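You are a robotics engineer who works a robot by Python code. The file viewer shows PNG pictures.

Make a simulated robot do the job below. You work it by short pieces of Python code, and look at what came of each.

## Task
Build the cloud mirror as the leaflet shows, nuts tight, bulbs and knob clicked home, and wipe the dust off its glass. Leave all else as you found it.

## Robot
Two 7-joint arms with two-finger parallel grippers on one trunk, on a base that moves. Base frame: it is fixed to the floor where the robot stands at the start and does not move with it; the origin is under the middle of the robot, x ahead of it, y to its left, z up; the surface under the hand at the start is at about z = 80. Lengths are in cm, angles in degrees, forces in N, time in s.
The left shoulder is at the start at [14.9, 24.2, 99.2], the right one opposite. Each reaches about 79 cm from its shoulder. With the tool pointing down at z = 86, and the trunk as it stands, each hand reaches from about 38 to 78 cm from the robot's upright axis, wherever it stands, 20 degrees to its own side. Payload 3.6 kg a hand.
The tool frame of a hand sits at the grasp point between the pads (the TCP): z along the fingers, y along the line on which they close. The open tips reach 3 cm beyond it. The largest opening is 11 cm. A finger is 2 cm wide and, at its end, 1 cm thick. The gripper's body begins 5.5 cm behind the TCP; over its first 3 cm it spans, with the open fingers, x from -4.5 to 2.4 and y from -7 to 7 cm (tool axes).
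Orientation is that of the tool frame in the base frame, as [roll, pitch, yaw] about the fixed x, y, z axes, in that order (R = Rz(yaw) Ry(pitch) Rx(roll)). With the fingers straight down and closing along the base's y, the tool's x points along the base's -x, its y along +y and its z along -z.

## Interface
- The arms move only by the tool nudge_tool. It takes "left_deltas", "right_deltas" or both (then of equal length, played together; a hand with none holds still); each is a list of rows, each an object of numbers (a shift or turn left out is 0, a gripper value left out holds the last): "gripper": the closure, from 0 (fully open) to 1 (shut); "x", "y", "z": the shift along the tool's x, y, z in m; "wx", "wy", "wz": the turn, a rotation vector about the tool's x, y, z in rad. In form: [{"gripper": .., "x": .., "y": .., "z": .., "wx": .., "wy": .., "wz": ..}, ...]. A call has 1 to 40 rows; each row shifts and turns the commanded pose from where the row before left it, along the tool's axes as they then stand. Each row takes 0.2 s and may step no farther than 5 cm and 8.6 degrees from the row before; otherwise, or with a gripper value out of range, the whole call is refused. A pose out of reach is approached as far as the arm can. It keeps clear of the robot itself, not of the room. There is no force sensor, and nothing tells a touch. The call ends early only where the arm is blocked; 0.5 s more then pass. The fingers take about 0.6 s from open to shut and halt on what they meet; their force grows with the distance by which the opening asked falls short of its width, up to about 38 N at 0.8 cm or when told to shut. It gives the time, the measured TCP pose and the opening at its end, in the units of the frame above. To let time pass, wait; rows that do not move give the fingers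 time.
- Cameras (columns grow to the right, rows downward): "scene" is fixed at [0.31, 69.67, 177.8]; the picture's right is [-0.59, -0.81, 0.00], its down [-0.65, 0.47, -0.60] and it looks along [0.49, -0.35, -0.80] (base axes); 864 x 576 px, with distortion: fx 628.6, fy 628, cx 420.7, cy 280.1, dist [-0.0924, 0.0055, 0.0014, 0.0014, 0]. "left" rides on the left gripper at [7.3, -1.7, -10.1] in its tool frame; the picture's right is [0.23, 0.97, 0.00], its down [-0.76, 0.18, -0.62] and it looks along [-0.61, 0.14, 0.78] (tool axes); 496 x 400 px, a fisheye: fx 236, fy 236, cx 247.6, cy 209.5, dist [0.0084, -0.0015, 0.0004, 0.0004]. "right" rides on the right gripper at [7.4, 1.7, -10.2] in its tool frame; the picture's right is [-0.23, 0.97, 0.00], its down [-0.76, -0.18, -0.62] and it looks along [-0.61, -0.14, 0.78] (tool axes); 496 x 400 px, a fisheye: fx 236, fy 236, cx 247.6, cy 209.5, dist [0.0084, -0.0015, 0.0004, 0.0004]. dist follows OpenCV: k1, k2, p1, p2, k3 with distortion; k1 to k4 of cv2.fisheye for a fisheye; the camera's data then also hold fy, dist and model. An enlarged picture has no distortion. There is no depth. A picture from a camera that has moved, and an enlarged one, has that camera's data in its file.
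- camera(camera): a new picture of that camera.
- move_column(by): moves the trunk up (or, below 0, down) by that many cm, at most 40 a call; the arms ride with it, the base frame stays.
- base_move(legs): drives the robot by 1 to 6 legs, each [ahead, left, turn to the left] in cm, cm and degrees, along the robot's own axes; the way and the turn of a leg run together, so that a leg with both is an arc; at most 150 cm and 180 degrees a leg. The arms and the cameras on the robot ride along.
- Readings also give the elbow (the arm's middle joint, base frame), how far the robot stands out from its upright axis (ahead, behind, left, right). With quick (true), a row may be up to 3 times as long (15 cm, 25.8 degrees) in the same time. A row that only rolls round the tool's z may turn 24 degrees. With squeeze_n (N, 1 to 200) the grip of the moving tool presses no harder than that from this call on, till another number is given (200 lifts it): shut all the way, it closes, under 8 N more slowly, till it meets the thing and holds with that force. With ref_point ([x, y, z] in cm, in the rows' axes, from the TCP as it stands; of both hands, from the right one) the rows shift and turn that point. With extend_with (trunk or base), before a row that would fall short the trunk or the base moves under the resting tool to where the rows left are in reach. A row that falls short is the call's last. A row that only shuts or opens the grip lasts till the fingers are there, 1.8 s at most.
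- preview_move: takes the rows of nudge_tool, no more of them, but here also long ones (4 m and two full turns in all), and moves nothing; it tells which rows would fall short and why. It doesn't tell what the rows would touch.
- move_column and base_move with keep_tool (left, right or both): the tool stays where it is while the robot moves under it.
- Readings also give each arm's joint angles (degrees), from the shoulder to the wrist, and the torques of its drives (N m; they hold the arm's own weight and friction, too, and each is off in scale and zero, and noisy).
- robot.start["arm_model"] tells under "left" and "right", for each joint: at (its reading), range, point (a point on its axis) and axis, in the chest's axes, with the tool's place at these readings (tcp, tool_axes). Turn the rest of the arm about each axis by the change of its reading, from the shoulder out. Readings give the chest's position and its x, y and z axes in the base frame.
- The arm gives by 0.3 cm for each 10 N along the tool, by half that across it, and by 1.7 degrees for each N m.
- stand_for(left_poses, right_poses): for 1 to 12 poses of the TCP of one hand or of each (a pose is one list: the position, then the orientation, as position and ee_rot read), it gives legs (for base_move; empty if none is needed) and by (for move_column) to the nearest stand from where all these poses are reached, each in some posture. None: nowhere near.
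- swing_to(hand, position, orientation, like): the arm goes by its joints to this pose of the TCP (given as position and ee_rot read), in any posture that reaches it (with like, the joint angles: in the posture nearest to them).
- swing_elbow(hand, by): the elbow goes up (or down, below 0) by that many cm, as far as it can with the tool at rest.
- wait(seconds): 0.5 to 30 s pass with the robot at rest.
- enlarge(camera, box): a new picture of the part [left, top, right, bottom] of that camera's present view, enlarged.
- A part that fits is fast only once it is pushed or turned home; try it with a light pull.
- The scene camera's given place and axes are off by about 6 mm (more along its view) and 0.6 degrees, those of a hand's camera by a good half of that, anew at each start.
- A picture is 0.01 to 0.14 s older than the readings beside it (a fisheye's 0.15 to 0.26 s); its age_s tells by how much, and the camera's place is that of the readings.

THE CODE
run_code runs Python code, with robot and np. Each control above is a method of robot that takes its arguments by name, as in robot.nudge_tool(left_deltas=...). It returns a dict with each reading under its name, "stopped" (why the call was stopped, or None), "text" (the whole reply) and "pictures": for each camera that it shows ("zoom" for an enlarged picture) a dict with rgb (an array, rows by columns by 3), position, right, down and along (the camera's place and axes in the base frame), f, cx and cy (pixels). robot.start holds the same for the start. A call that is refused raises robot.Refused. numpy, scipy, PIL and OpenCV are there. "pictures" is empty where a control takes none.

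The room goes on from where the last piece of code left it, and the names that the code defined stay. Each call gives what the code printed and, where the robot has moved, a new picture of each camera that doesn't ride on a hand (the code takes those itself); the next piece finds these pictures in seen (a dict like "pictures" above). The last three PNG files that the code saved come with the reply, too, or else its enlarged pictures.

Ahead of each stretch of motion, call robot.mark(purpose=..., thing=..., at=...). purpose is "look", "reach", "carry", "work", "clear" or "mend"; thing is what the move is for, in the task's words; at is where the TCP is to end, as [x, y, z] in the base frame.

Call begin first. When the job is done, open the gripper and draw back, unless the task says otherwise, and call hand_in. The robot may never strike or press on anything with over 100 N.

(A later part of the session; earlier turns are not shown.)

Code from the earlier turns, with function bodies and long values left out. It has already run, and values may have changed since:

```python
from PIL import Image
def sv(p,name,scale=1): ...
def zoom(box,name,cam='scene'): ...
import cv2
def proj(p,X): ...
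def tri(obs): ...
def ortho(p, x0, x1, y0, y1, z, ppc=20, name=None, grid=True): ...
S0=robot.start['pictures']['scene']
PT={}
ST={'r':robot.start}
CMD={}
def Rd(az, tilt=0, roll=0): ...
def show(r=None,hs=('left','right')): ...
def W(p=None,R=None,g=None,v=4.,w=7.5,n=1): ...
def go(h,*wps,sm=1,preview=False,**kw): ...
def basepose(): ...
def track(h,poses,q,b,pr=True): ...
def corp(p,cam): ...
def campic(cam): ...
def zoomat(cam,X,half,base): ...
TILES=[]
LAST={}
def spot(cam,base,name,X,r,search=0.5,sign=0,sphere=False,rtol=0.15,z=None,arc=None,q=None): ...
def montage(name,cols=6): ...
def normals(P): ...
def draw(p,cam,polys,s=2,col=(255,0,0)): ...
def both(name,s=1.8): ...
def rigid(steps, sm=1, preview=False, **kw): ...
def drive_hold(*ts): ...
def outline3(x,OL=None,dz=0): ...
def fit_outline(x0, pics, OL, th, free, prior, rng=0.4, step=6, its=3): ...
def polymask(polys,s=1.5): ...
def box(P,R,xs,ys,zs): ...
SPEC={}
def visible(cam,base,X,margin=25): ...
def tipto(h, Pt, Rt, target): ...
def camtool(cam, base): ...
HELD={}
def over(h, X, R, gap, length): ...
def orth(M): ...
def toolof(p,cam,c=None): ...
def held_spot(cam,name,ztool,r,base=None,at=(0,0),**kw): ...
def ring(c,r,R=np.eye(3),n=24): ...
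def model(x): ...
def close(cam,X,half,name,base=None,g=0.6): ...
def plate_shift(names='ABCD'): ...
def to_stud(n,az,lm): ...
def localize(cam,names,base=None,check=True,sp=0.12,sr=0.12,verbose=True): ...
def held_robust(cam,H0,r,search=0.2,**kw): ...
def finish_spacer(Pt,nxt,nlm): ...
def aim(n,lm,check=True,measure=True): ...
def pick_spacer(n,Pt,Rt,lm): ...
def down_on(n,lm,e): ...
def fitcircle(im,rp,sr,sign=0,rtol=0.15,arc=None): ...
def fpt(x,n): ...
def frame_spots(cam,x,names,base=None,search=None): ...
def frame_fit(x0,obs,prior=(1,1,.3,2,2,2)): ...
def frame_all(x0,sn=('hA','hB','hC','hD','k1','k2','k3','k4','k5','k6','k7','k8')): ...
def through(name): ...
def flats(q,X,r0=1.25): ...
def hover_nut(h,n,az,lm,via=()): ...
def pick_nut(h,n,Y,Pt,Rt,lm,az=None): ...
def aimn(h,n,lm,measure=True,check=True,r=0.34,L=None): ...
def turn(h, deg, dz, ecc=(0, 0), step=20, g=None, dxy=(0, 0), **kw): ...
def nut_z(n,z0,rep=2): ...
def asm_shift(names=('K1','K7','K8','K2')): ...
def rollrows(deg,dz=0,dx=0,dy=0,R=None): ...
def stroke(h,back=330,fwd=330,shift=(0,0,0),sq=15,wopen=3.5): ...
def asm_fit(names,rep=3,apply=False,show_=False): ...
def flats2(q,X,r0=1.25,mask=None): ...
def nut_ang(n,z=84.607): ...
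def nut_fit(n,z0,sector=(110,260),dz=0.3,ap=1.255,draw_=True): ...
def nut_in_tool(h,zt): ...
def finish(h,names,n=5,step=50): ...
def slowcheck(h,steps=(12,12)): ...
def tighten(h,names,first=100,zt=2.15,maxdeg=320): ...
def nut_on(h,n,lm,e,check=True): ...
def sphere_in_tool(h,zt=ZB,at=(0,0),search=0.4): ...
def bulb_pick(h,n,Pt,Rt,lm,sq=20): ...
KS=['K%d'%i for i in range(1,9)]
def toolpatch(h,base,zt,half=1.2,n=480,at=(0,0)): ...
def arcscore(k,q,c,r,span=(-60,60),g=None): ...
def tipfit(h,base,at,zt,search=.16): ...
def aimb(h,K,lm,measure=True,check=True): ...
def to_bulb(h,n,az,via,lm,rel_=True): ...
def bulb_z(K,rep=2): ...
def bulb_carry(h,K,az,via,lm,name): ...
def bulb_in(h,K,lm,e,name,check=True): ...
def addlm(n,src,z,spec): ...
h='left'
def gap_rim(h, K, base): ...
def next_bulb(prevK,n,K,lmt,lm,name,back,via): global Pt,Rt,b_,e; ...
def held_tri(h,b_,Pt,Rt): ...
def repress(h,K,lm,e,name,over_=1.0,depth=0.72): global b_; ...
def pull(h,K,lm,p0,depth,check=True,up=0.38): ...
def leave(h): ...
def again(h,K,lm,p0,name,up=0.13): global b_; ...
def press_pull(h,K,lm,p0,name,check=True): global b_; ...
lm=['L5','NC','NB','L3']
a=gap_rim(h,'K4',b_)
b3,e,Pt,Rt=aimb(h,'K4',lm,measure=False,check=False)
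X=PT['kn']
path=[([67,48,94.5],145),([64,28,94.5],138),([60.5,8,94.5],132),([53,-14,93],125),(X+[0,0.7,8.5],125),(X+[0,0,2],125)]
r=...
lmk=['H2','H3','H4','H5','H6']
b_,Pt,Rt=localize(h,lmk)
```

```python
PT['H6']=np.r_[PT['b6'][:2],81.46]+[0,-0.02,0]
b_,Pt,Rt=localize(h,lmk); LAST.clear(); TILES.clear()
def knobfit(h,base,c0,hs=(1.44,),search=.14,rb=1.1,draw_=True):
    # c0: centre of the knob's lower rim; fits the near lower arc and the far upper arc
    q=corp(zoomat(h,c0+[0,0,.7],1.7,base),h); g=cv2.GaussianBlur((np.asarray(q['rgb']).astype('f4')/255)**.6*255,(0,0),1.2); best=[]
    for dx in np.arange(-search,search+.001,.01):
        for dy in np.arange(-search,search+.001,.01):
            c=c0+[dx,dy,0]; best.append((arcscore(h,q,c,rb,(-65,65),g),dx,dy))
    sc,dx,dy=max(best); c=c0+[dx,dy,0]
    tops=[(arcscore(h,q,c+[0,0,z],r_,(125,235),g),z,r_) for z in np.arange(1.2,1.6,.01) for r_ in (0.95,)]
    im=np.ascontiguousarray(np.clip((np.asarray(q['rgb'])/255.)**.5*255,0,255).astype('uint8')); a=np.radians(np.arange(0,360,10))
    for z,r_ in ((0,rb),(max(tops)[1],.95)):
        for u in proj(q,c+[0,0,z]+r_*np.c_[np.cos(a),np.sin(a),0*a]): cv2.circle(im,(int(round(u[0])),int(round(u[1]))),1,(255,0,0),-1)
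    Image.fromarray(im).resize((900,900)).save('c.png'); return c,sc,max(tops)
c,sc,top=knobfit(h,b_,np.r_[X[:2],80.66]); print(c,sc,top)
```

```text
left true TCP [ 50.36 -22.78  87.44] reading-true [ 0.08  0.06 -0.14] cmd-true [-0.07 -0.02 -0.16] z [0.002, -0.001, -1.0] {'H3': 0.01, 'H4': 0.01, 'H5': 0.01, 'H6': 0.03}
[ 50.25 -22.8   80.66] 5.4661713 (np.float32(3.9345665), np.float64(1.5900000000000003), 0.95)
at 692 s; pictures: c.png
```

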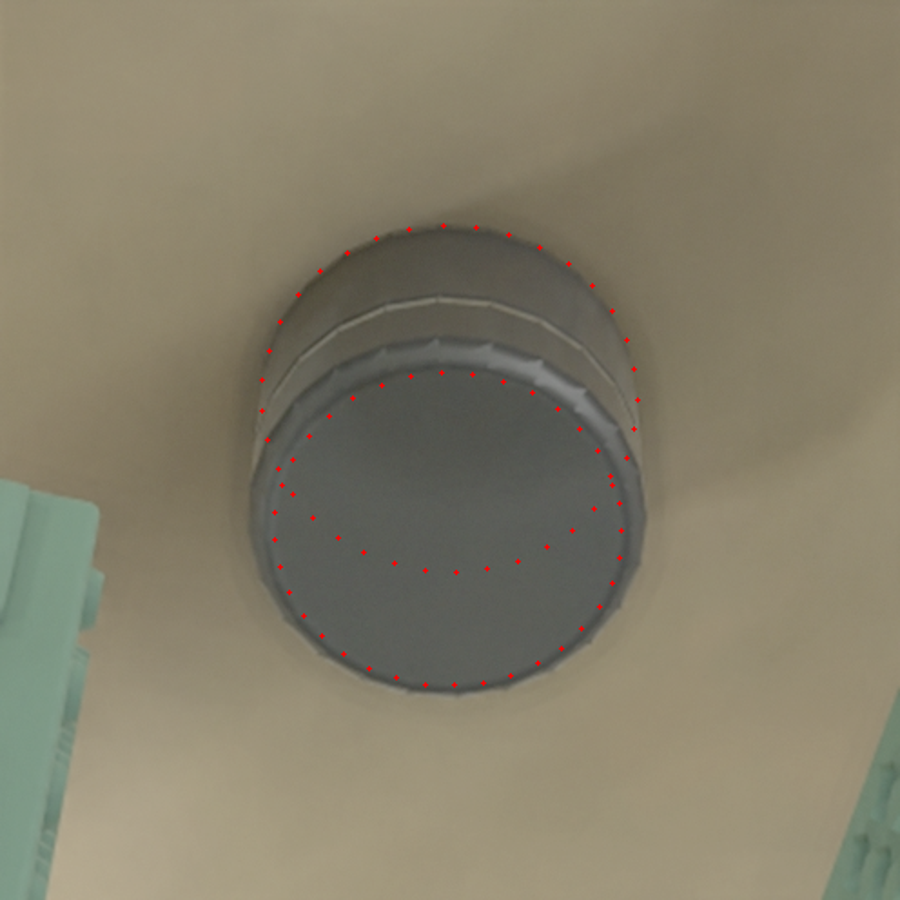

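```python
KN=c.copy(); p=tipto(h,Pt,Rt,np.r_[KN[:2],81.15])
r=go(h,W(p+[0,0,1],v=1.0),W(p,v=0.5),W(g=0,n=3),squeeze_n=25)
b_,Pt,Rt=localize(h,lmk); LAST.clear()
c,sc,top=knobfit(h,b_,KN); HK=Rt.T@(c-Pt); print('w',r[h+'_grip_width'],'knob rim in tool',HK,c-KN,top); HELD[h]=HK
RK=Rd(125); tgt=over(h,PT['PIN'],RK,1.3,0); P=CMD[h][0]
path=[(P+[0,0,2],125),(P+[0.5,2,8],125),([54,-10,94],125),([60.5,8,94.5],125),([63.5,27,94.5],125),([59,48,94.5],125),(np.r_[tgt[:2]+[1,-1.5],94.3],125),(tgt+[0,0,3.5],125),(tgt,125)]
q=track(h,[(p,Rd(a)) for p,a in path[-4:]],np.array([99,82,-82,128,130,-115,63.]),basepose())
if 1.9<r[h+'_grip_width']<2.3:
    robot.mark(purpose='carry',thing='knob',at=[float(v) for v in (tgt-[0,0,2.1]).round(1)])
    r=go(h,*[W(p,Rd(a),v=v) for (p,a),v in zip(path,[1.1,3,4,4,4,4,4,2,1.3])]); show(r,[h])
    TILES.clear(); lmp=['L8','L1','ND','NA','L7','L6','PIN']
    b_,Pt,Rt=localize(h,lmp); LAST.clear()
    c,sc,top=knobfit(h,b_,Pt+Rt@HK); print('rim in tool',Rt.T@(c-Pt),top,'to go',PT['PIN']-c)
    montage('a.png',7); sv(b_,'b.png',1.5)
```

```text
left true TCP [ 50.31 -22.72  84.02] reading-true [ 0.02 -0.05 -0.05] cmd-true [-0.13 -0.1  -0.03] z [-0.002, 0.001, -1.0] {'H3': 0.01, 'H4': 0.01, 'H5': 0.01}
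w 2.1 knob rim in tool [-0.07  0.02  3.36] [0.11 0.04 0.  ] (np.float32(3.7333493), np.float64(1.6000000000000003), 0.95)
left [59.  48.  94.5] az125 err 0.00 [ 110.  117.  -90.  123.  131. -119.   14.] elb [ 32.  59. 110.] j5 [ 42.  57. 111.]
left [49.17 61.74 94.3 ] az125 err 0.00 [ 115.  138.  -88.  113.  132. -129.  -13.] elb [ 21.  57. 107.] j5 [ 30.  60. 109.]
left [48.17 63.24 92.35] az125 err 0.00 [ 118.  140.  -91.  110.  128. -128.  -18.] elb [ 21.  56. 106.] j5 [ 29.  60. 107.]
left [48.17 63.24 88.85] az125 err 0.00 [ 122.  141.  -97.  110.  121. -124.  -22.] elb [ 21.  55. 104.] j5 [ 29.  60. 105.]
t 701.9 stopped None base [15.05, 8.69, -21.2]
  left [48.29 63.39 88.73] az 125.1 z [-0.002, 0.0, -1.0] w 2.09 q [112.2, 140.0, -97.1, 109.4, 119.2, -112.0, -27.5] elb [20.12, 55.88, 107.49] tq [-2.08, -3.37, 6.36, 2.06, 0.24, -0.23, 0.03]
left true TCP [48.29 63.36 88.83] reading-true [ 0.    0.03 -0.1 ] cmd-true [-0.12 -0.12  0.02] z [0.001, 0.003, -1.0] {'L8': 0.04, 'ND': 0.0, 'L7': 0.01, 'L6': 0.02, 'PIN': 0.04}
rim in tool [-0.07  0.02  3.36] (np.float32(4.1654396), np.float64(1.5800000000000003), 0.95) to go [-0.13 -0.13 -1.28]
at 702 s; pictures: scene, c.png, a.png, b.png
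```

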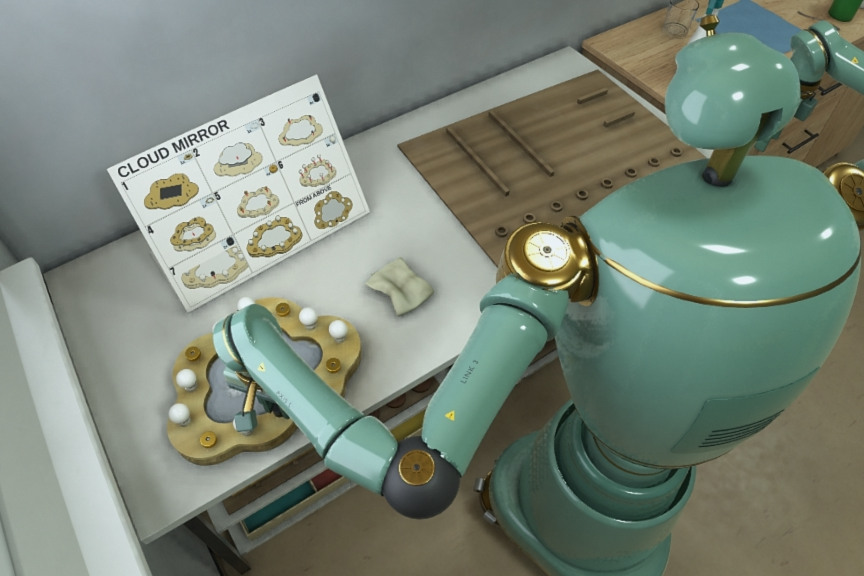

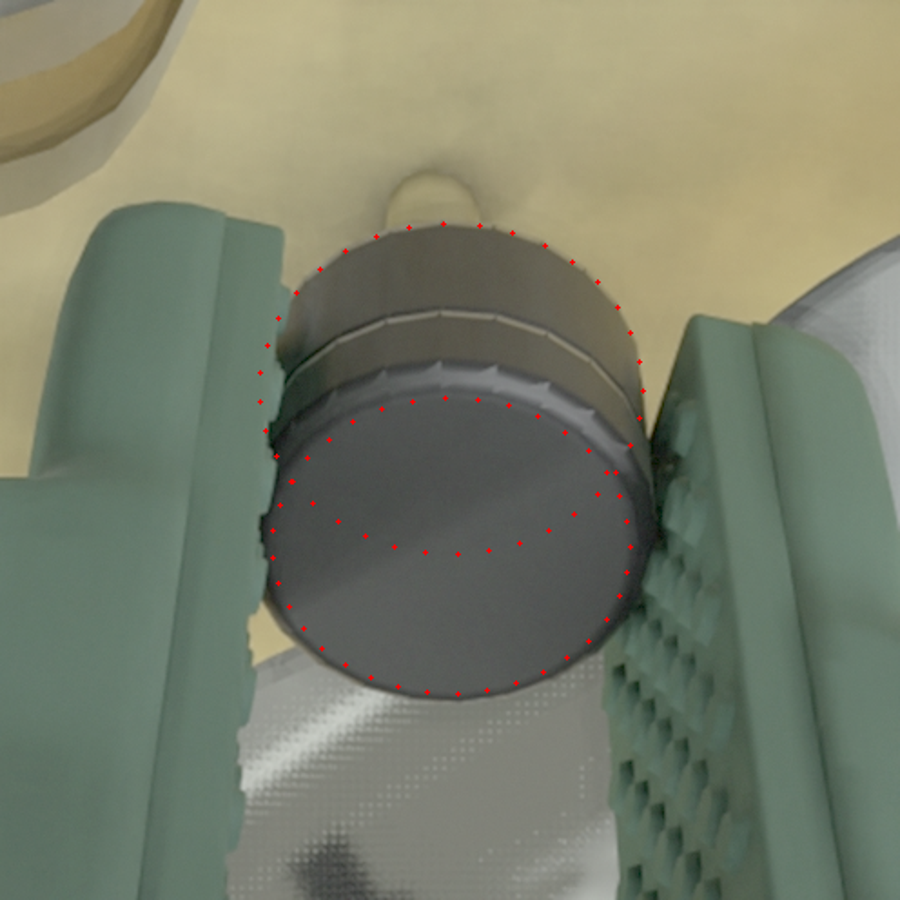

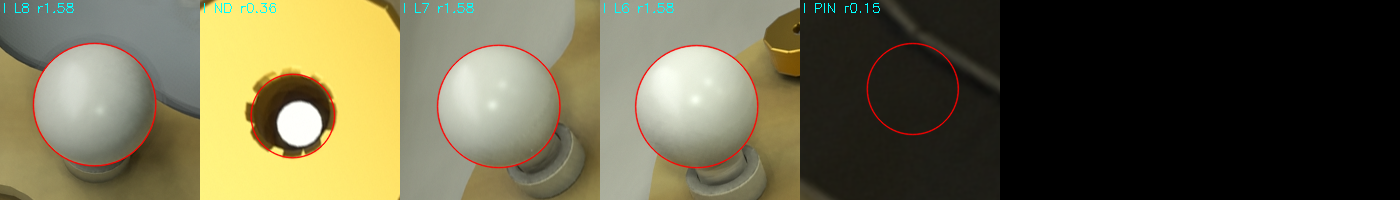

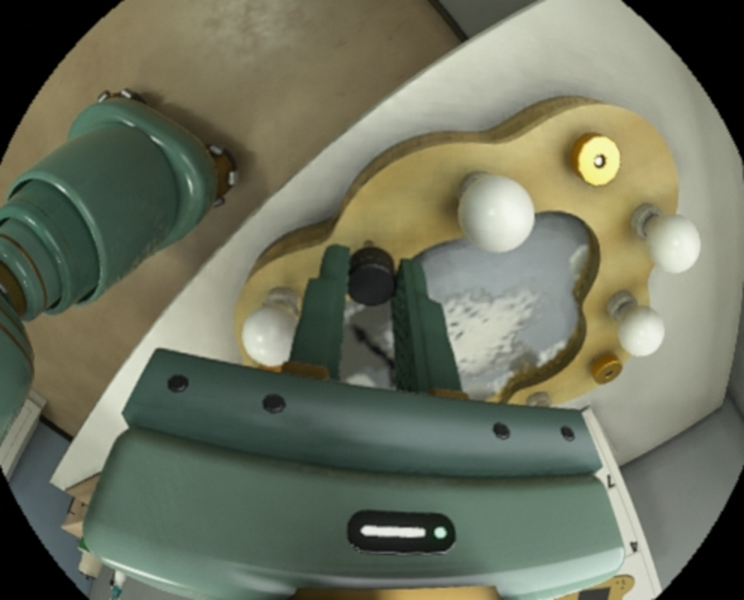

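```python
lmp=['L8','L1','ND','L7','L6','NC']
def aimk(foot=False):
    b_,Pt,Rt=localize(h,lmp,check=False); LAST.clear(); e=PT['PIN']-(Pt+Rt@HK); print('to go',e)
    if foot:
        c0=np.r_[PT['PIN'][:2],83.31]; q=corp(zoomat(h,c0,0.8,b_),h); g=cv2.GaussianBlur(np.asarray(q['rgb']).astype('f4'),(0,0),1.2)
        best=[(arcscore(h,q,c0+[dx,dy,0],r_,(-85,85),g),r_,dx,dy) for r_ in np.arange(.24,.33,.01) for dx in np.arange(-.12,.121,.01) for dy in np.arange(-.12,.121,.01)]
        print('pin foot',np.round(max(best),2))
    return b_,e,Pt,Rt
TILES.clear(); b_,e,Pt,Rt=aimk(True); montage('a.png',7)
r=go(h,W(CMD[h][0]+e*[.9,.9,1]+[0,0,0.28],v=0.45))
b_,e,Pt,Rt=aimk(); TILES.clear()
```

```text
left true TCP [48.27 63.32 88.9 ] reading-true [ 0.02  0.07 -0.17] cmd-true [-0.11 -0.07 -0.05] z [-0.0, 0.001, -1.0] {'L8': 0.02, 'L1': 0.03, 'ND': 0.04, 'L7': 0.02, 'L6': 0.01, 'NC': 0.0}
to go [-0.11 -0.08 -1.35]
pin foot [ 5.05  0.28  0.05 -0.04]
left true TCP [48.12 63.34 87.82] reading-true [-0.02 -0.05  0.03] cmd-true [-0.05 -0.17 -0.04] z [-0.002, 0.0, -1.0] {'L8': 0.01, 'L1': 0.02, 'ND': 0.02, 'L7': 0.02, 'L6': 0.01, 'NC': 0.02}
to go [ 0.05 -0.1  -0.27]
at 703 s; pictures: scene, a.png
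```

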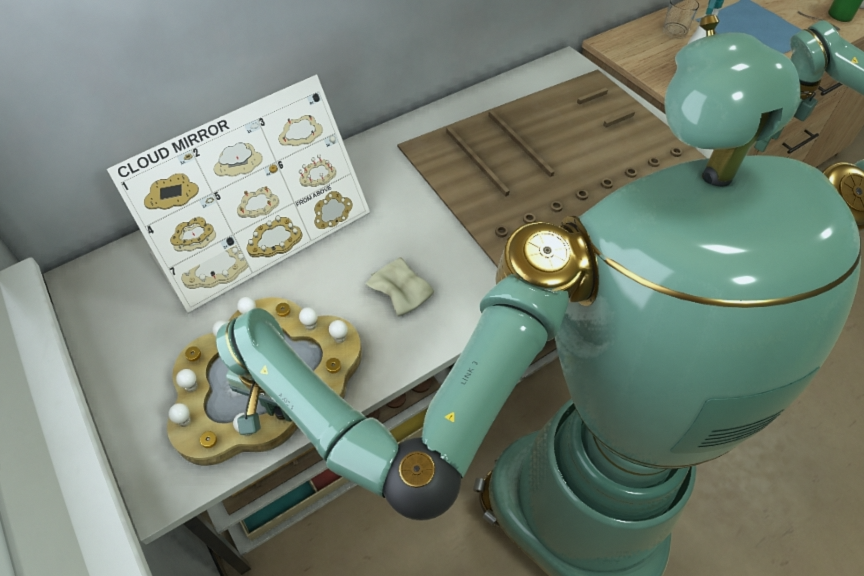

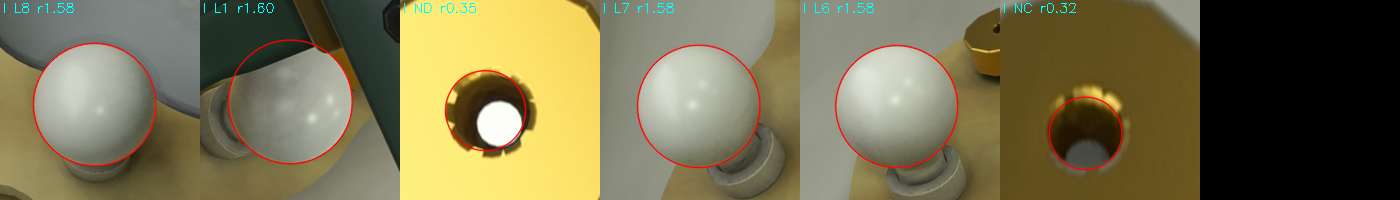

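```python
p0=CMD[h][0]+(e+[0.02,-0.015,0])*[.85,.85,1]
r=go(h,W(p0+[0,0,0.12],v=0.15),W(p0-[0,0,0.45],v=0.22)); show(r,[h])
b_,e,Pt,Rt=aimk(); TILES.clear()
c,sc,top=knobfit(h,b_,Pt+Rt@HK); print('rim in tool',Rt.T@(c-Pt),top)
```

```text
t 704.8 stopped None base [15.05, 8.69, -21.2]
  left [48.32 63.15 86.98] az 125.1 z [-0.001, -0.001, -1.0] w 2.09 q [114.0, 140.3, -100.5, 109.3, 115.9, -109.7, -28.6] elb [20.38, 55.73, 106.51] tq [-2.35, -4.1, 6.38, 2.01, 0.3, -0.32, 0.08]
left true TCP [48.2  63.23 87.03] reading-true [ 0.12 -0.08 -0.05] cmd-true [-0.07 -0.15  0.02] z [-0.002, 0.002, -1.0] {'L8': 0.02, 'L1': 0.02, 'ND': 0.02, 'L7': 0.01, 'L6': 0.01, 'NC': 0.02}
to go [-0.03  0.01  0.52]
rim in tool [-0.08  0.03  3.36] (np.float32(4.761881), np.float64(1.6000000000000003), 0.95)
at 705 s; pictures: scene, c.png
```

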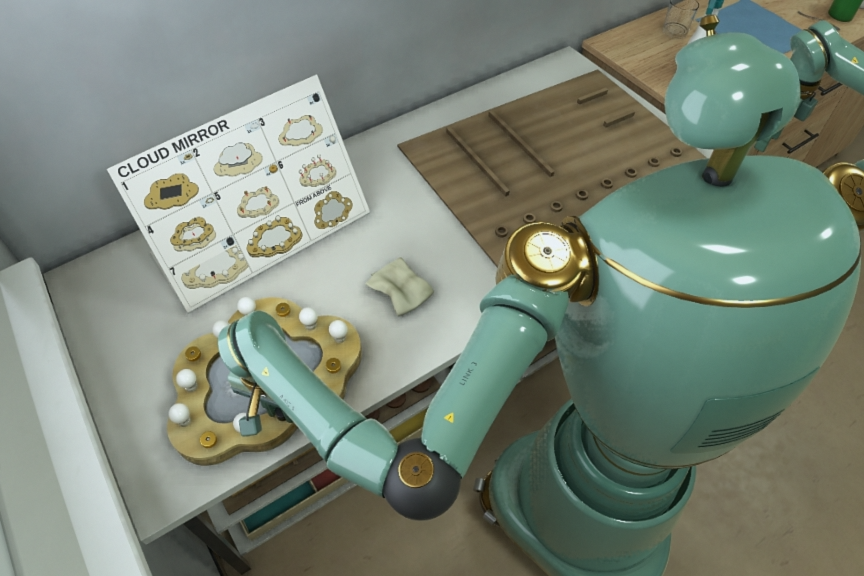

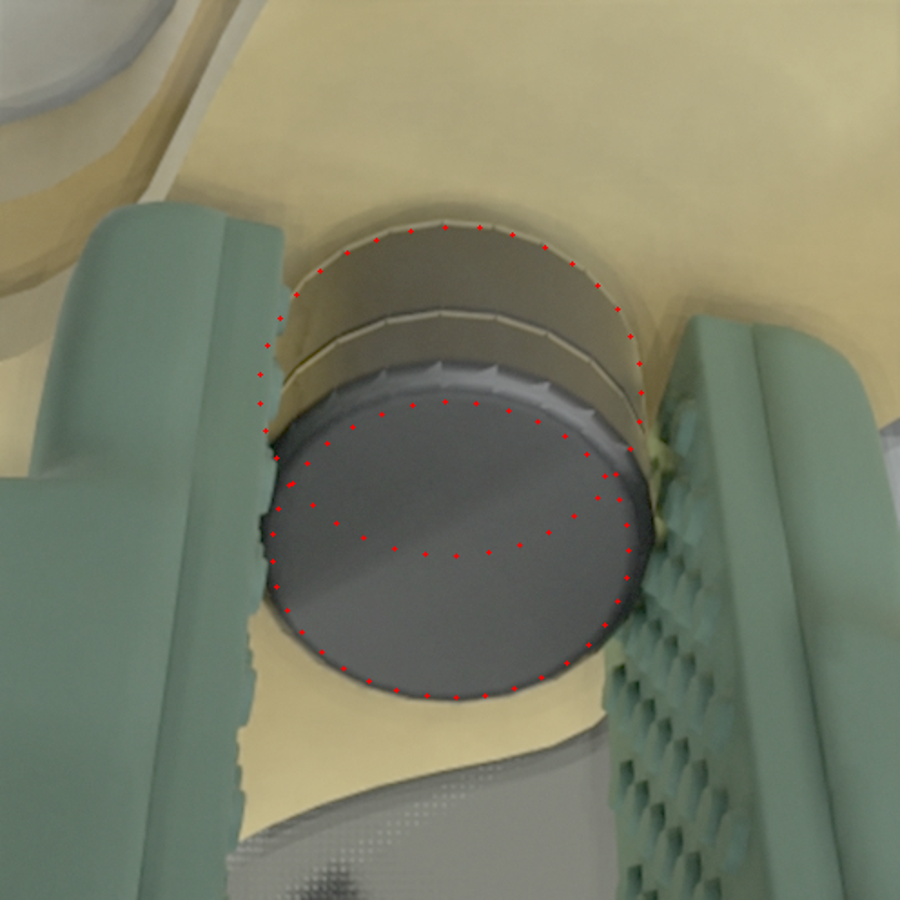

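```python
p0=CMD[h][0]+[0,0,e[2]]; robot.mark(purpose='work',thing='knob, press home and pull lightly',at=[float(v) for v in (p0-[0,0,0.9]).round(1)])
r=go(h,W(p0-[0,0,1.8],v=0.3),W(n=2)); print(r[h+'_joint torques'])
b_,e,Pt,Rt=aimk(); TILES.clear(); d=e[2]
c,sc,top=knobfit(h,b_,Pt+Rt@HK); print('rim in tool',Rt.T@(c-Pt),top); A_=np.asarray(b_['rgb'])
if d>0.7:
    r=go(h,W(p0-[0,0,d+0.1],v=0.4),W(p0-[0,0,d-0.19],v=0.1),W(n=2)); print(r[h+'_joint torques'])
    b_,e,Pt,Rt=aimk(); TILES.clear()
    c,sc,top=knobfit(h,b_,Pt+Rt@HK); print('rim in tool',Rt.T@(c-Pt),top)
```

```text
[-2.94, -1.81, -0.57, 1.17, 0.64, -0.24, 0.03]
left true TCP [48.23 63.16 86.6 ] reading-true [-0.05 -0.1   0.12] cmd-true [-0.1  -0.09 -0.83] z [0.002, 0.004, -1.0] {'L8': 0.02, 'L1': 0.04, 'ND': 0.02, 'L7': 0.0, 'L6': 0.02, 'NC': 0.04}
to go [-0.07  0.07  0.95]
rim in tool [-0.1   0.03  3.36] (np.float32(3.6492496), np.float64(1.6000000000000003), 0.95)
[-2.91, -3.24, 7.79, 1.7, -0.16, -0.84, 0.04]
left true TCP [48.22 63.18 86.61] reading-true [-0.04 -0.1   0.11] cmd-true [-0.09 -0.1   0.21] z [-0.001, -0.0, -1.0] {'L8': 0.02, 'L1': 0.03, 'ND': 0.01, 'L7': 0.01, 'L6': 0.01, 'NC': 0.03}
to go [-0.05  0.06  0.94]
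rim in tool [-0.1   0.03  3.36] (np.float32(3.9557948), np.float64(1.6000000000000003), 0.95)
at 709 s; pictures: scene, c.png
```

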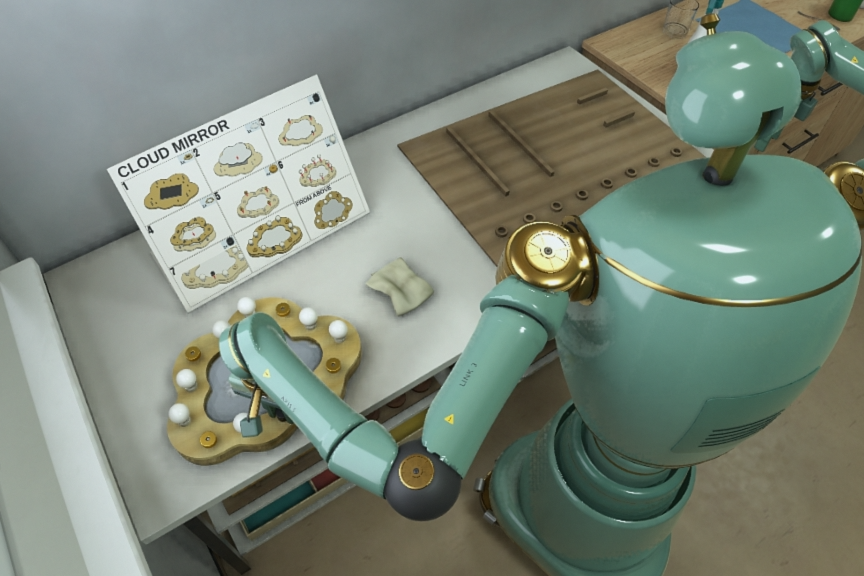

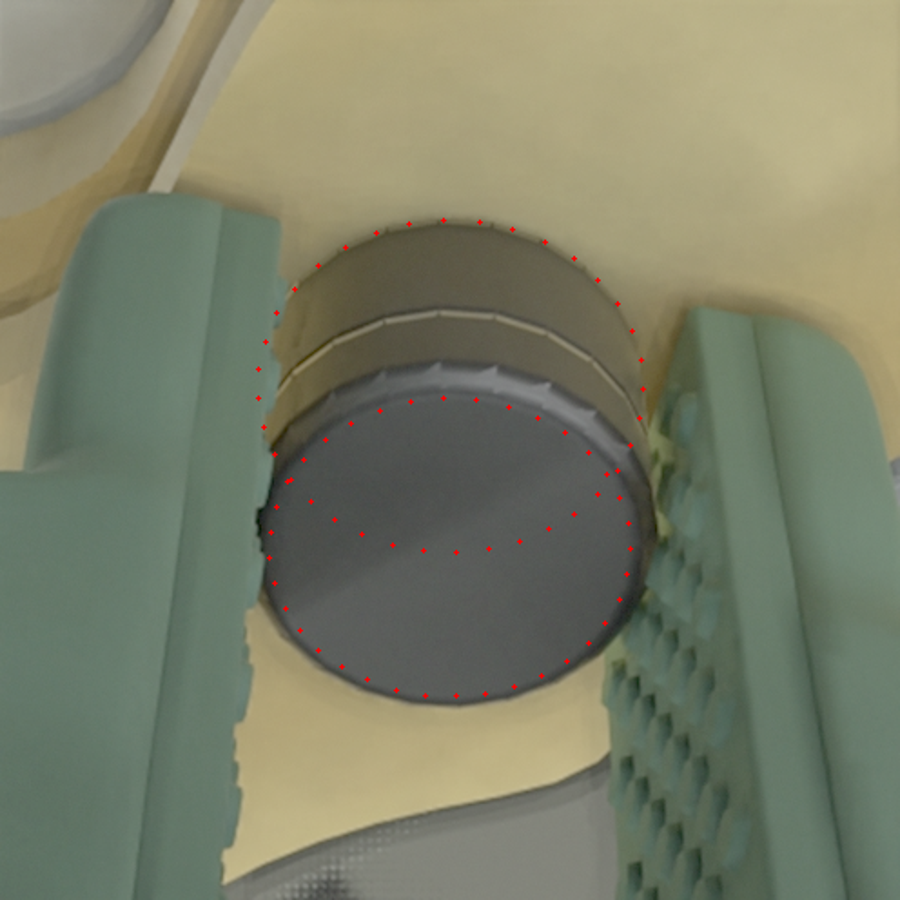

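```python
zoom([350,245,450,325],'a.png')
q=corp(robot.enlarge(camera='scene',box=[340,235,460,335])['pictures']['zoom'],'scene')
def orth(q,x0,x1,y0,y1,z,k=40,grid=True):
    xs=np.arange(x1,x0,-1/k); ys=np.arange(y1,y0,-1/k); Yy,Xx=np.meshgrid(ys,xs); pts=np.c_[Xx.ravel(),Yy.ravel(),np.full(Xx.size,z)]
    uv=proj(q,pts).astype('f4').reshape(*Xx.shape,2); im=cv2.remap(np.asarray(q['rgb']),uv[...,0],uv[...,1],cv2.INTER_CUBIC)
    if grid:
        for x in range(int(np.ceil(x0)),int(x1)+1):
            if x%2==0: v=int((x1-x)*k); cv2.line(im,(0,v),(12,v),(255,0,0),1); cv2.putText(im,str(x),(14,v+4),0,.4,(255,0,0),1)
        for y in range(int(np.ceil(y0)),int(y1)+1):
            if y%2==0: u=int((y1-y)*k); cv2.line(im,(u,0),(u,12),(255,0,0),1); cv2.putText(im,str(y),(u-8,24),0,.4,(255,0,0),1)
    return im
Image.fromarray(orth(q,50,70,22,42,80.6)).save('b.png')
```

```text
at 709 s; pictures: a.png, b.png
```

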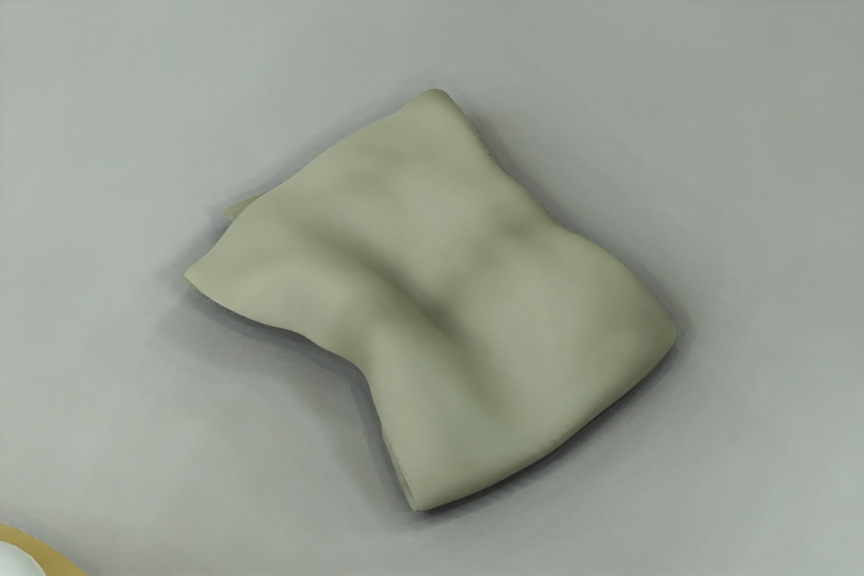

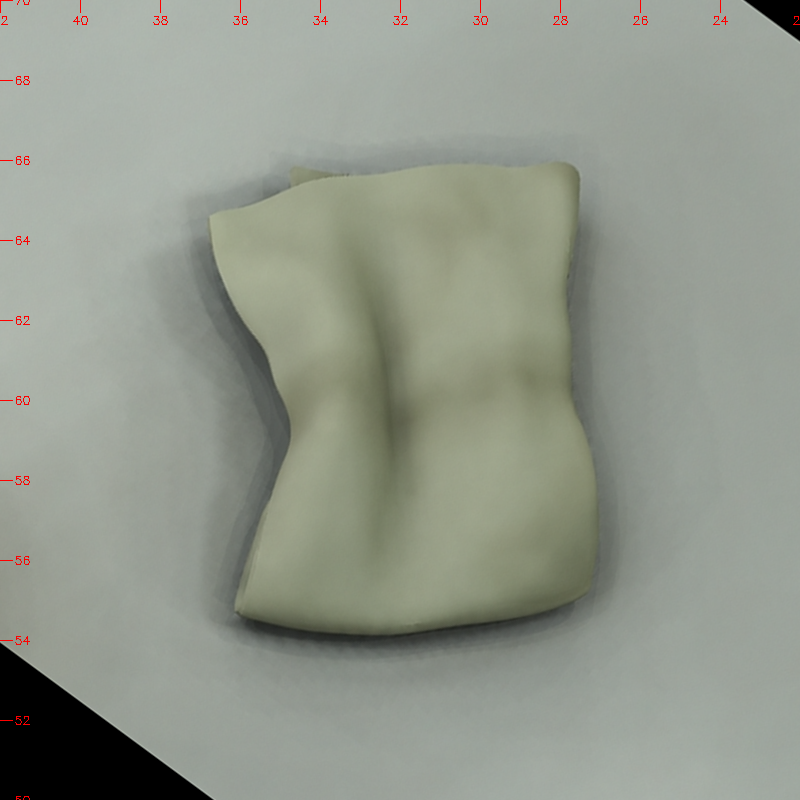

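```python
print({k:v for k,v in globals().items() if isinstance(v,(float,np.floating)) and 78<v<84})
print({k:np.round(v,2).tolist() for k,v in PT.items() if v[2]<81.2})
q0=np.array(ST['r']['left_joint angles']); b=basepose()
q=track(h,[([51,58,94.5],Rd(130)),([59,47,94.5],Rd(150)),([60,34,92],Rd(175)),([59.8,32,88],Rd(180)),([59.8,32,83.5],Rd(180)),([60,32,96],Rd(180)),([61,46,97],Rd(140)),([58,62,96],Rd(90)),([58,62,86],Rd(90)),([55,57,86],Rd(90)),([62,68,86],Rd(90))],q0,b)
import glob,os
print(sorted(glob.glob('*.png'),key=os.path.getmtime)[:60])
```

```text
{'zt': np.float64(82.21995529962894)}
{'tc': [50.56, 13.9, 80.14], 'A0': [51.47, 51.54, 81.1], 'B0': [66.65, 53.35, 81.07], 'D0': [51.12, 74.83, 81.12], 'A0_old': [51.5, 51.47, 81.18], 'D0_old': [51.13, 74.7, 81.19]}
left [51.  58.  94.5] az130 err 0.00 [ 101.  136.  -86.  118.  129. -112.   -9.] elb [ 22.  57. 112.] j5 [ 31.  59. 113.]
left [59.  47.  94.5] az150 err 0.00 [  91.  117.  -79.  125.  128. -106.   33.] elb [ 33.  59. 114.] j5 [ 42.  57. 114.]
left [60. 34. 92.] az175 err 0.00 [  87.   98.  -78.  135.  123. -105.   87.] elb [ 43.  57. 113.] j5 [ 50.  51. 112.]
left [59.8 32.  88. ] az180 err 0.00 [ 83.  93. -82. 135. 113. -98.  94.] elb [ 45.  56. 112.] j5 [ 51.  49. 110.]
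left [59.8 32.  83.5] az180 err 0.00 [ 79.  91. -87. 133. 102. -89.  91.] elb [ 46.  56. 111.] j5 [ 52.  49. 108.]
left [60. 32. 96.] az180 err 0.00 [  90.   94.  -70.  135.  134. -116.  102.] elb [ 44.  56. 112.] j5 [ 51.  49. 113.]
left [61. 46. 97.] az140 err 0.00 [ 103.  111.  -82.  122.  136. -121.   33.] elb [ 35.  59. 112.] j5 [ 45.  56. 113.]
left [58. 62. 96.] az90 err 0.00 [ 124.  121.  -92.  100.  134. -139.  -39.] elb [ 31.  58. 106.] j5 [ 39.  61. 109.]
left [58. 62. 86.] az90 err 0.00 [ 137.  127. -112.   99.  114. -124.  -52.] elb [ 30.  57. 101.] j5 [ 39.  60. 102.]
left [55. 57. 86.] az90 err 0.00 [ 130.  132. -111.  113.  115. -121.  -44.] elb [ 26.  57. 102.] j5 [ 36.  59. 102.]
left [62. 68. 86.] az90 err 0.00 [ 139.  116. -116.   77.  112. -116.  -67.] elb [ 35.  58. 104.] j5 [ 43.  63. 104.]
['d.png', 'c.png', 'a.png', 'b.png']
at 709 s; pictures: none, as the robot has not moved
```

```python
P=CMD[h][0]
robot.mark(purpose='reach',thing='cloth',at=[59.6,31.8,83.6])
r=go(h,W(P-[0,0,0.15],g=3.5,n=3),W(P+[0,0,5.5],v=2.2),W([51,58,94],Rd(132)),W([59,46,94],Rd(155),g=5.4),W([59.8,33.5,91.5],Rd(177)),W([59.6,31.8,88],Rd(180),v=2)); show(r,[h])
TILES.clear(); s=asm_fit(['NA','ND','NB','NC','L1','L7'],apply=True,rep=1)
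b_=campic(h); sv(b_,'a.png',1.7)
qm=corp(robot.enlarge(camera='scene',box=[175,305,355,435])['pictures']['zoom'],'scene')
D0_=orth(qm,46,71,47,78,82.38,k=32); Image.fromarray(D0_).save('b.png')
close(h,[59.6,31.8,81],7,'c.png',b_)
```

```text
t 713.1 stopped None base [15.05, 8.69, -21.2]
  left [59.62 31.77 87.98] az -179.9 z [-0.002, 0.003, -1.0] w 5.42 q [73.7, 93.9, -71.8, 136.2, 113.4, -97.7, 94.1] elb [44.93, 56.18, 111.64] tq [7.23, 4.37, 5.1, 2.35, 0.35, -0.16, -0.01]
mirror dx,dy,deg [-0.23  0.14 -1.74] {'NA': [-0.01, -0.0], 'ND': [-0.01, -0.02], 'NB': [0.15, -0.25], 'NC': [0.01, 0.01], 'L1': [-0.0, 0.0], 'L7': [0.0, 0.01]}
at 713 s; pictures: scene, a.png, b.png, c.png
```

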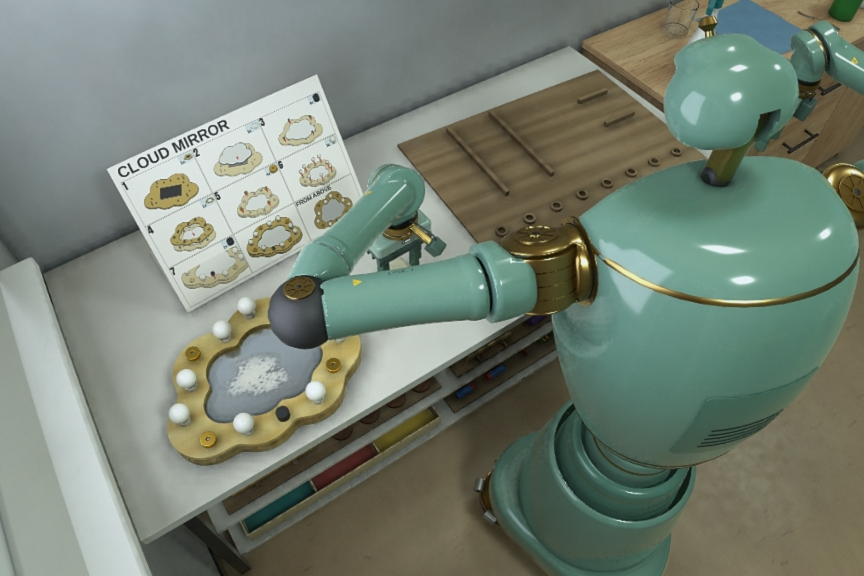

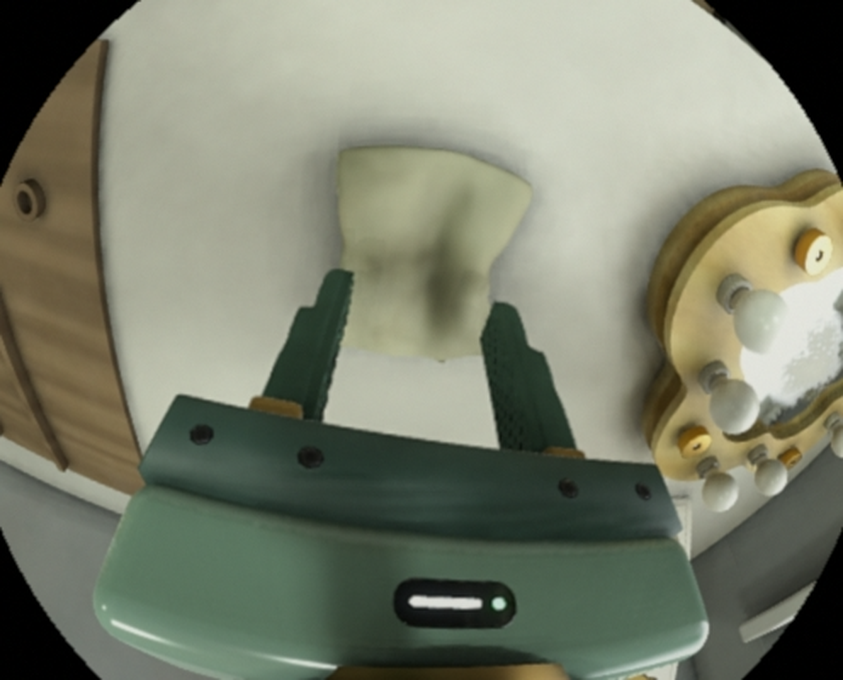

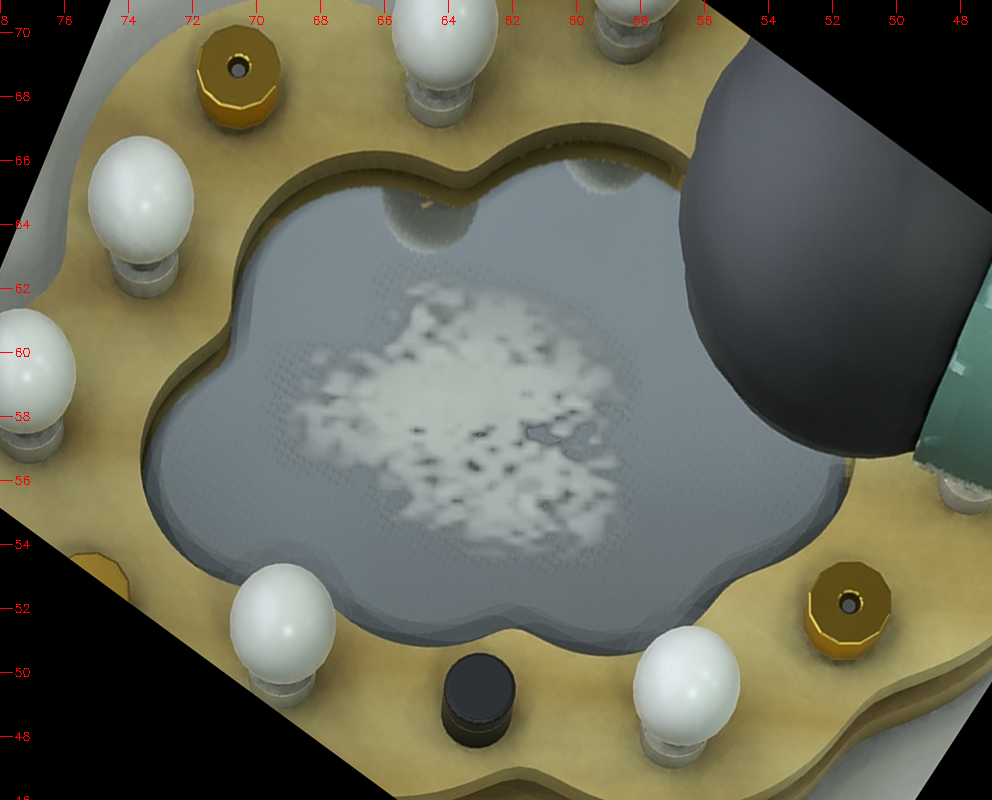

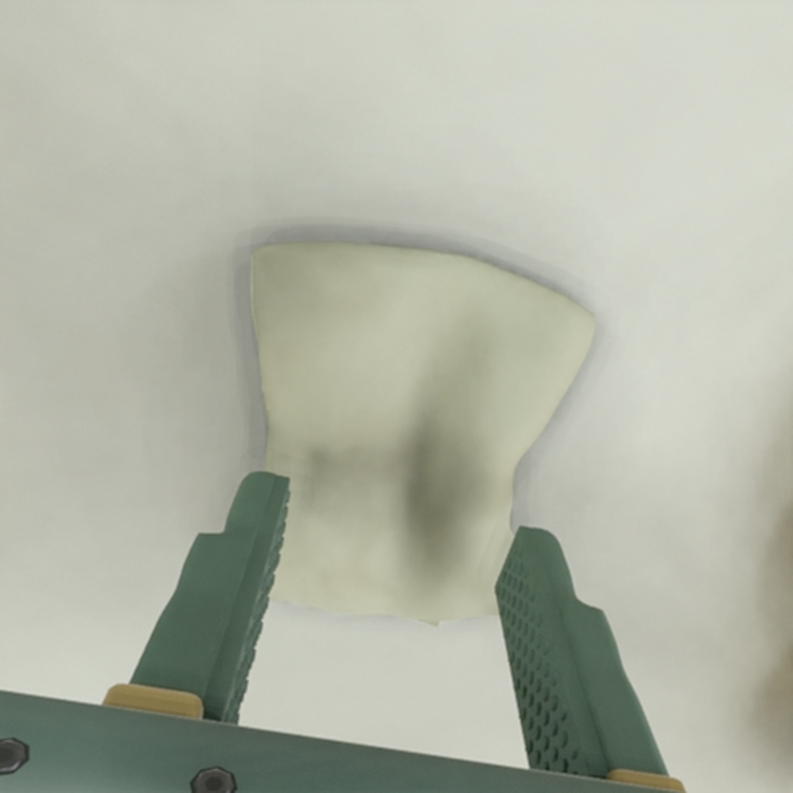

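```python
zq=corp(zoomat(h,np.array([59.6,31.8,81]),7,b_),h); Sc=corp(S0,'scene')
for nm,pxy,uv in (('near right',(55.3,27.2),(253,252)),('near left',(54.7,36.1),(597,318)),('waist left',(59.2,34.75),(514,470)),('waist right',(59.8,27.7),(268,445))):
    print(nm,tri([(Sc,proj(Sc,np.r_[pxy,80.6])),(zq,np.array(uv)/1.6)]))
ortho(zq,51,69,23,41,81.0,ppc=40,name='a.png');
```

```text
near right (array([55.29, 27.18, 80.6 ]), [0.02, 0.02])
near left (array([54.79, 36.03, 80.41]), [0.01, 0.01])
waist left (array([58.84, 35.04, 81.38]), [0.1, 0.1])
waist right (array([59.61, 28.05, 81.31]), [0.22, 0.22])
at 713 s; pictures: a.png
```

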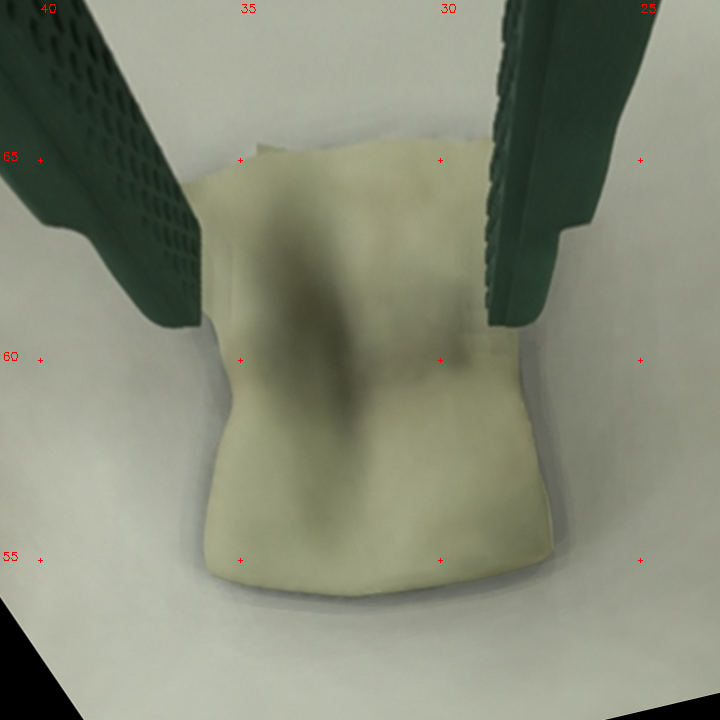

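```python
TILES.clear(); b_,Pt,Rt=localize(h,['L2','L3','NA','NB','H2'],check=False); LAST.clear(); TILES.clear()
p=tipto(h,Pt,Rt,[59.7,31.5,80.38]); print(p)
r=go(h,W(p+[0,0,1.6],g=4.1,v=1.3),W(p,v=0.5),W(n=1),squeeze_n=30); show(r,[h])
r=go(h,W(g=0,n=5)); show(r,[h]); sv(campic(h),'a.png',1.5)
robot.mark(purpose='carry',thing='cloth',at=[58,63,86.5])
r=go(h,W(p+[0,0,2.5],v=1.0),W(p+[0.5,1,11],v=2.5)); show(r,[h])
b_=campic(h); sv(b_,'b.png',1.5)
zoom([330,200,460,330],'c.png')
```

```text
left true TCP [59.72 31.91 88.1 ] reading-true [-0.1  -0.14 -0.12] cmd-true [-0.12 -0.11 -0.1 ] z [-0.0, 0.003, -1.0] {'L2': 0.04, 'L3': 0.02, 'NA': 0.02, 'NB': 0.05}
[59.58 31.38 83.28]
t 715.2 stopped None base [15.05, 8.7, -21.2]
  left [59.68 31.38 83.78] az -179.9 z [-0.0, 0.003, -1.0] w 4.08 q [68.8, 91.1, -75.8, 134.1, 103.2, -90.2, 92.8] elb [45.86, 55.69, 110.32] tq [4.61, 2.69, 2.23, 1.42, 0.29, -0.12, -0.03]
t 717.7 stopped None base [15.05, 8.69, -21.2]
  left [59.7  31.37 83.76] az 179.9 z [0.002, -0.0, -1.0] w 0.64 q [68.7, 91.1, -75.7, 134.4, 102.8, -90.1, 93.0] elb [45.86, 55.69, 110.32] tq [4.72, 3.55, 2.43, 1.75, 0.45, -0.25, 0.02]
t 720.0 stopped None base [15.05, 8.7, -21.2]
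  left [60.25 32.5  94.3 ] az -179.9 z [-0.0, 0.002, -1.0] w 0.63 q [76.5, 95.6, -60.4, 135.5, 130.1, -110.7, 97.8] elb [43.94, 56.24, 112.61] tq [6.88, 3.01, 5.15, 0.53, 0.36, -0.38, 0.05]
at 720 s; pictures: scene, a.png, b.png, c.png
```

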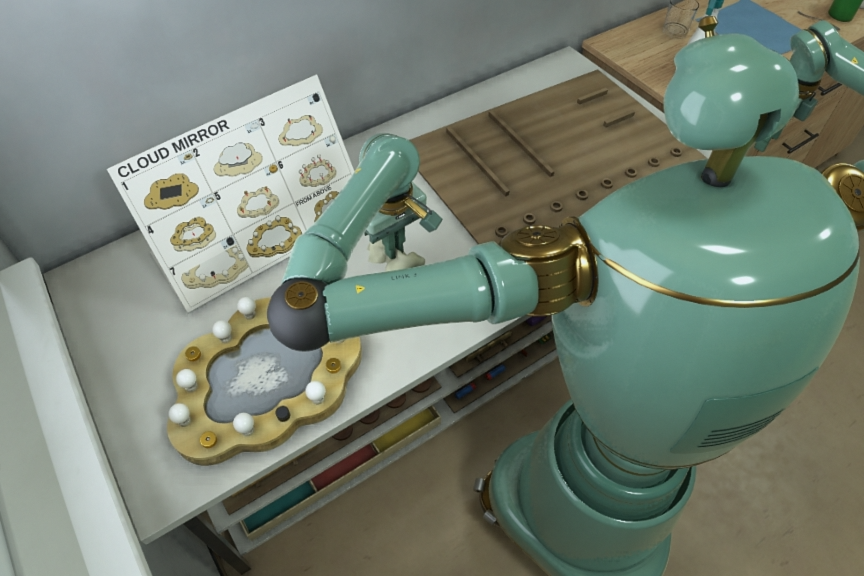

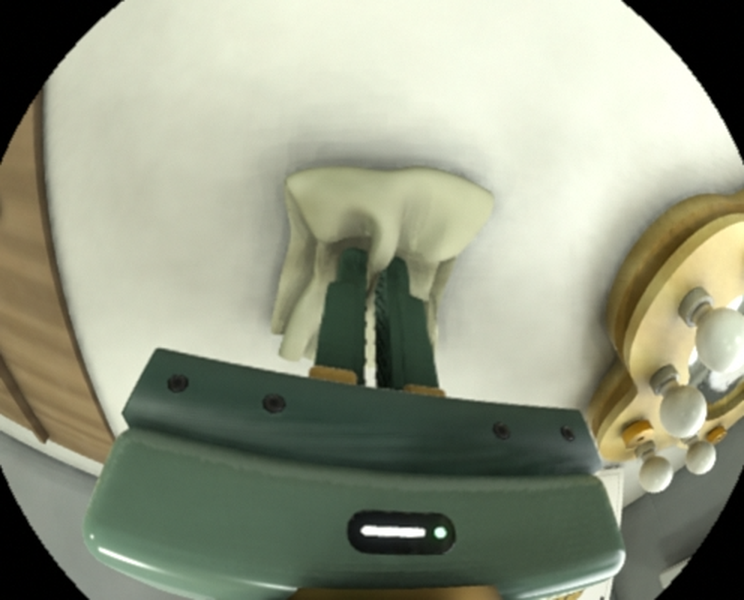

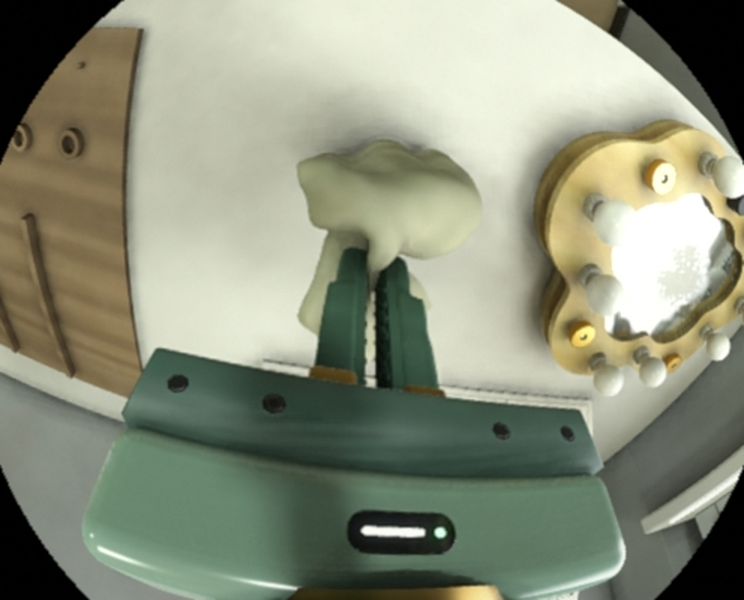

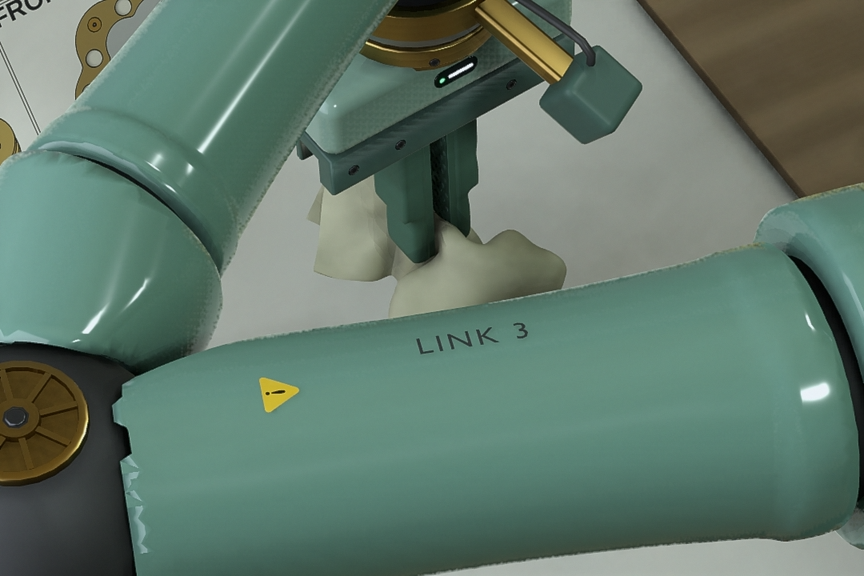

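```python
r=go(h,W([61,37,100],Rd(165),v=3),W([60.5,50,101],Rd(125),v=3.5),W([58,63,100],Rd(90),v=3)); show(r,[h])
b_=campic(h); sv(b_,'b.png',1.5)
zoom([130,280,330,440],'c.png')
```

```text
t 723.8 stopped None base [15.05, 8.69, -21.2]
  left [57.87 63.28 99.93] az 90.2 z [-0.002, -0.005, -1.0] w 0.59 q [110.4, 119.5, -78.7, 95.3, 141.3, -139.1, -40.3] elb [30.99, 58.5, 109.76] tq [0.91, -2.72, 6.61, 1.86, 0.32, -0.29, 0.0]
at 724 s; pictures: scene, b.png, c.png
```

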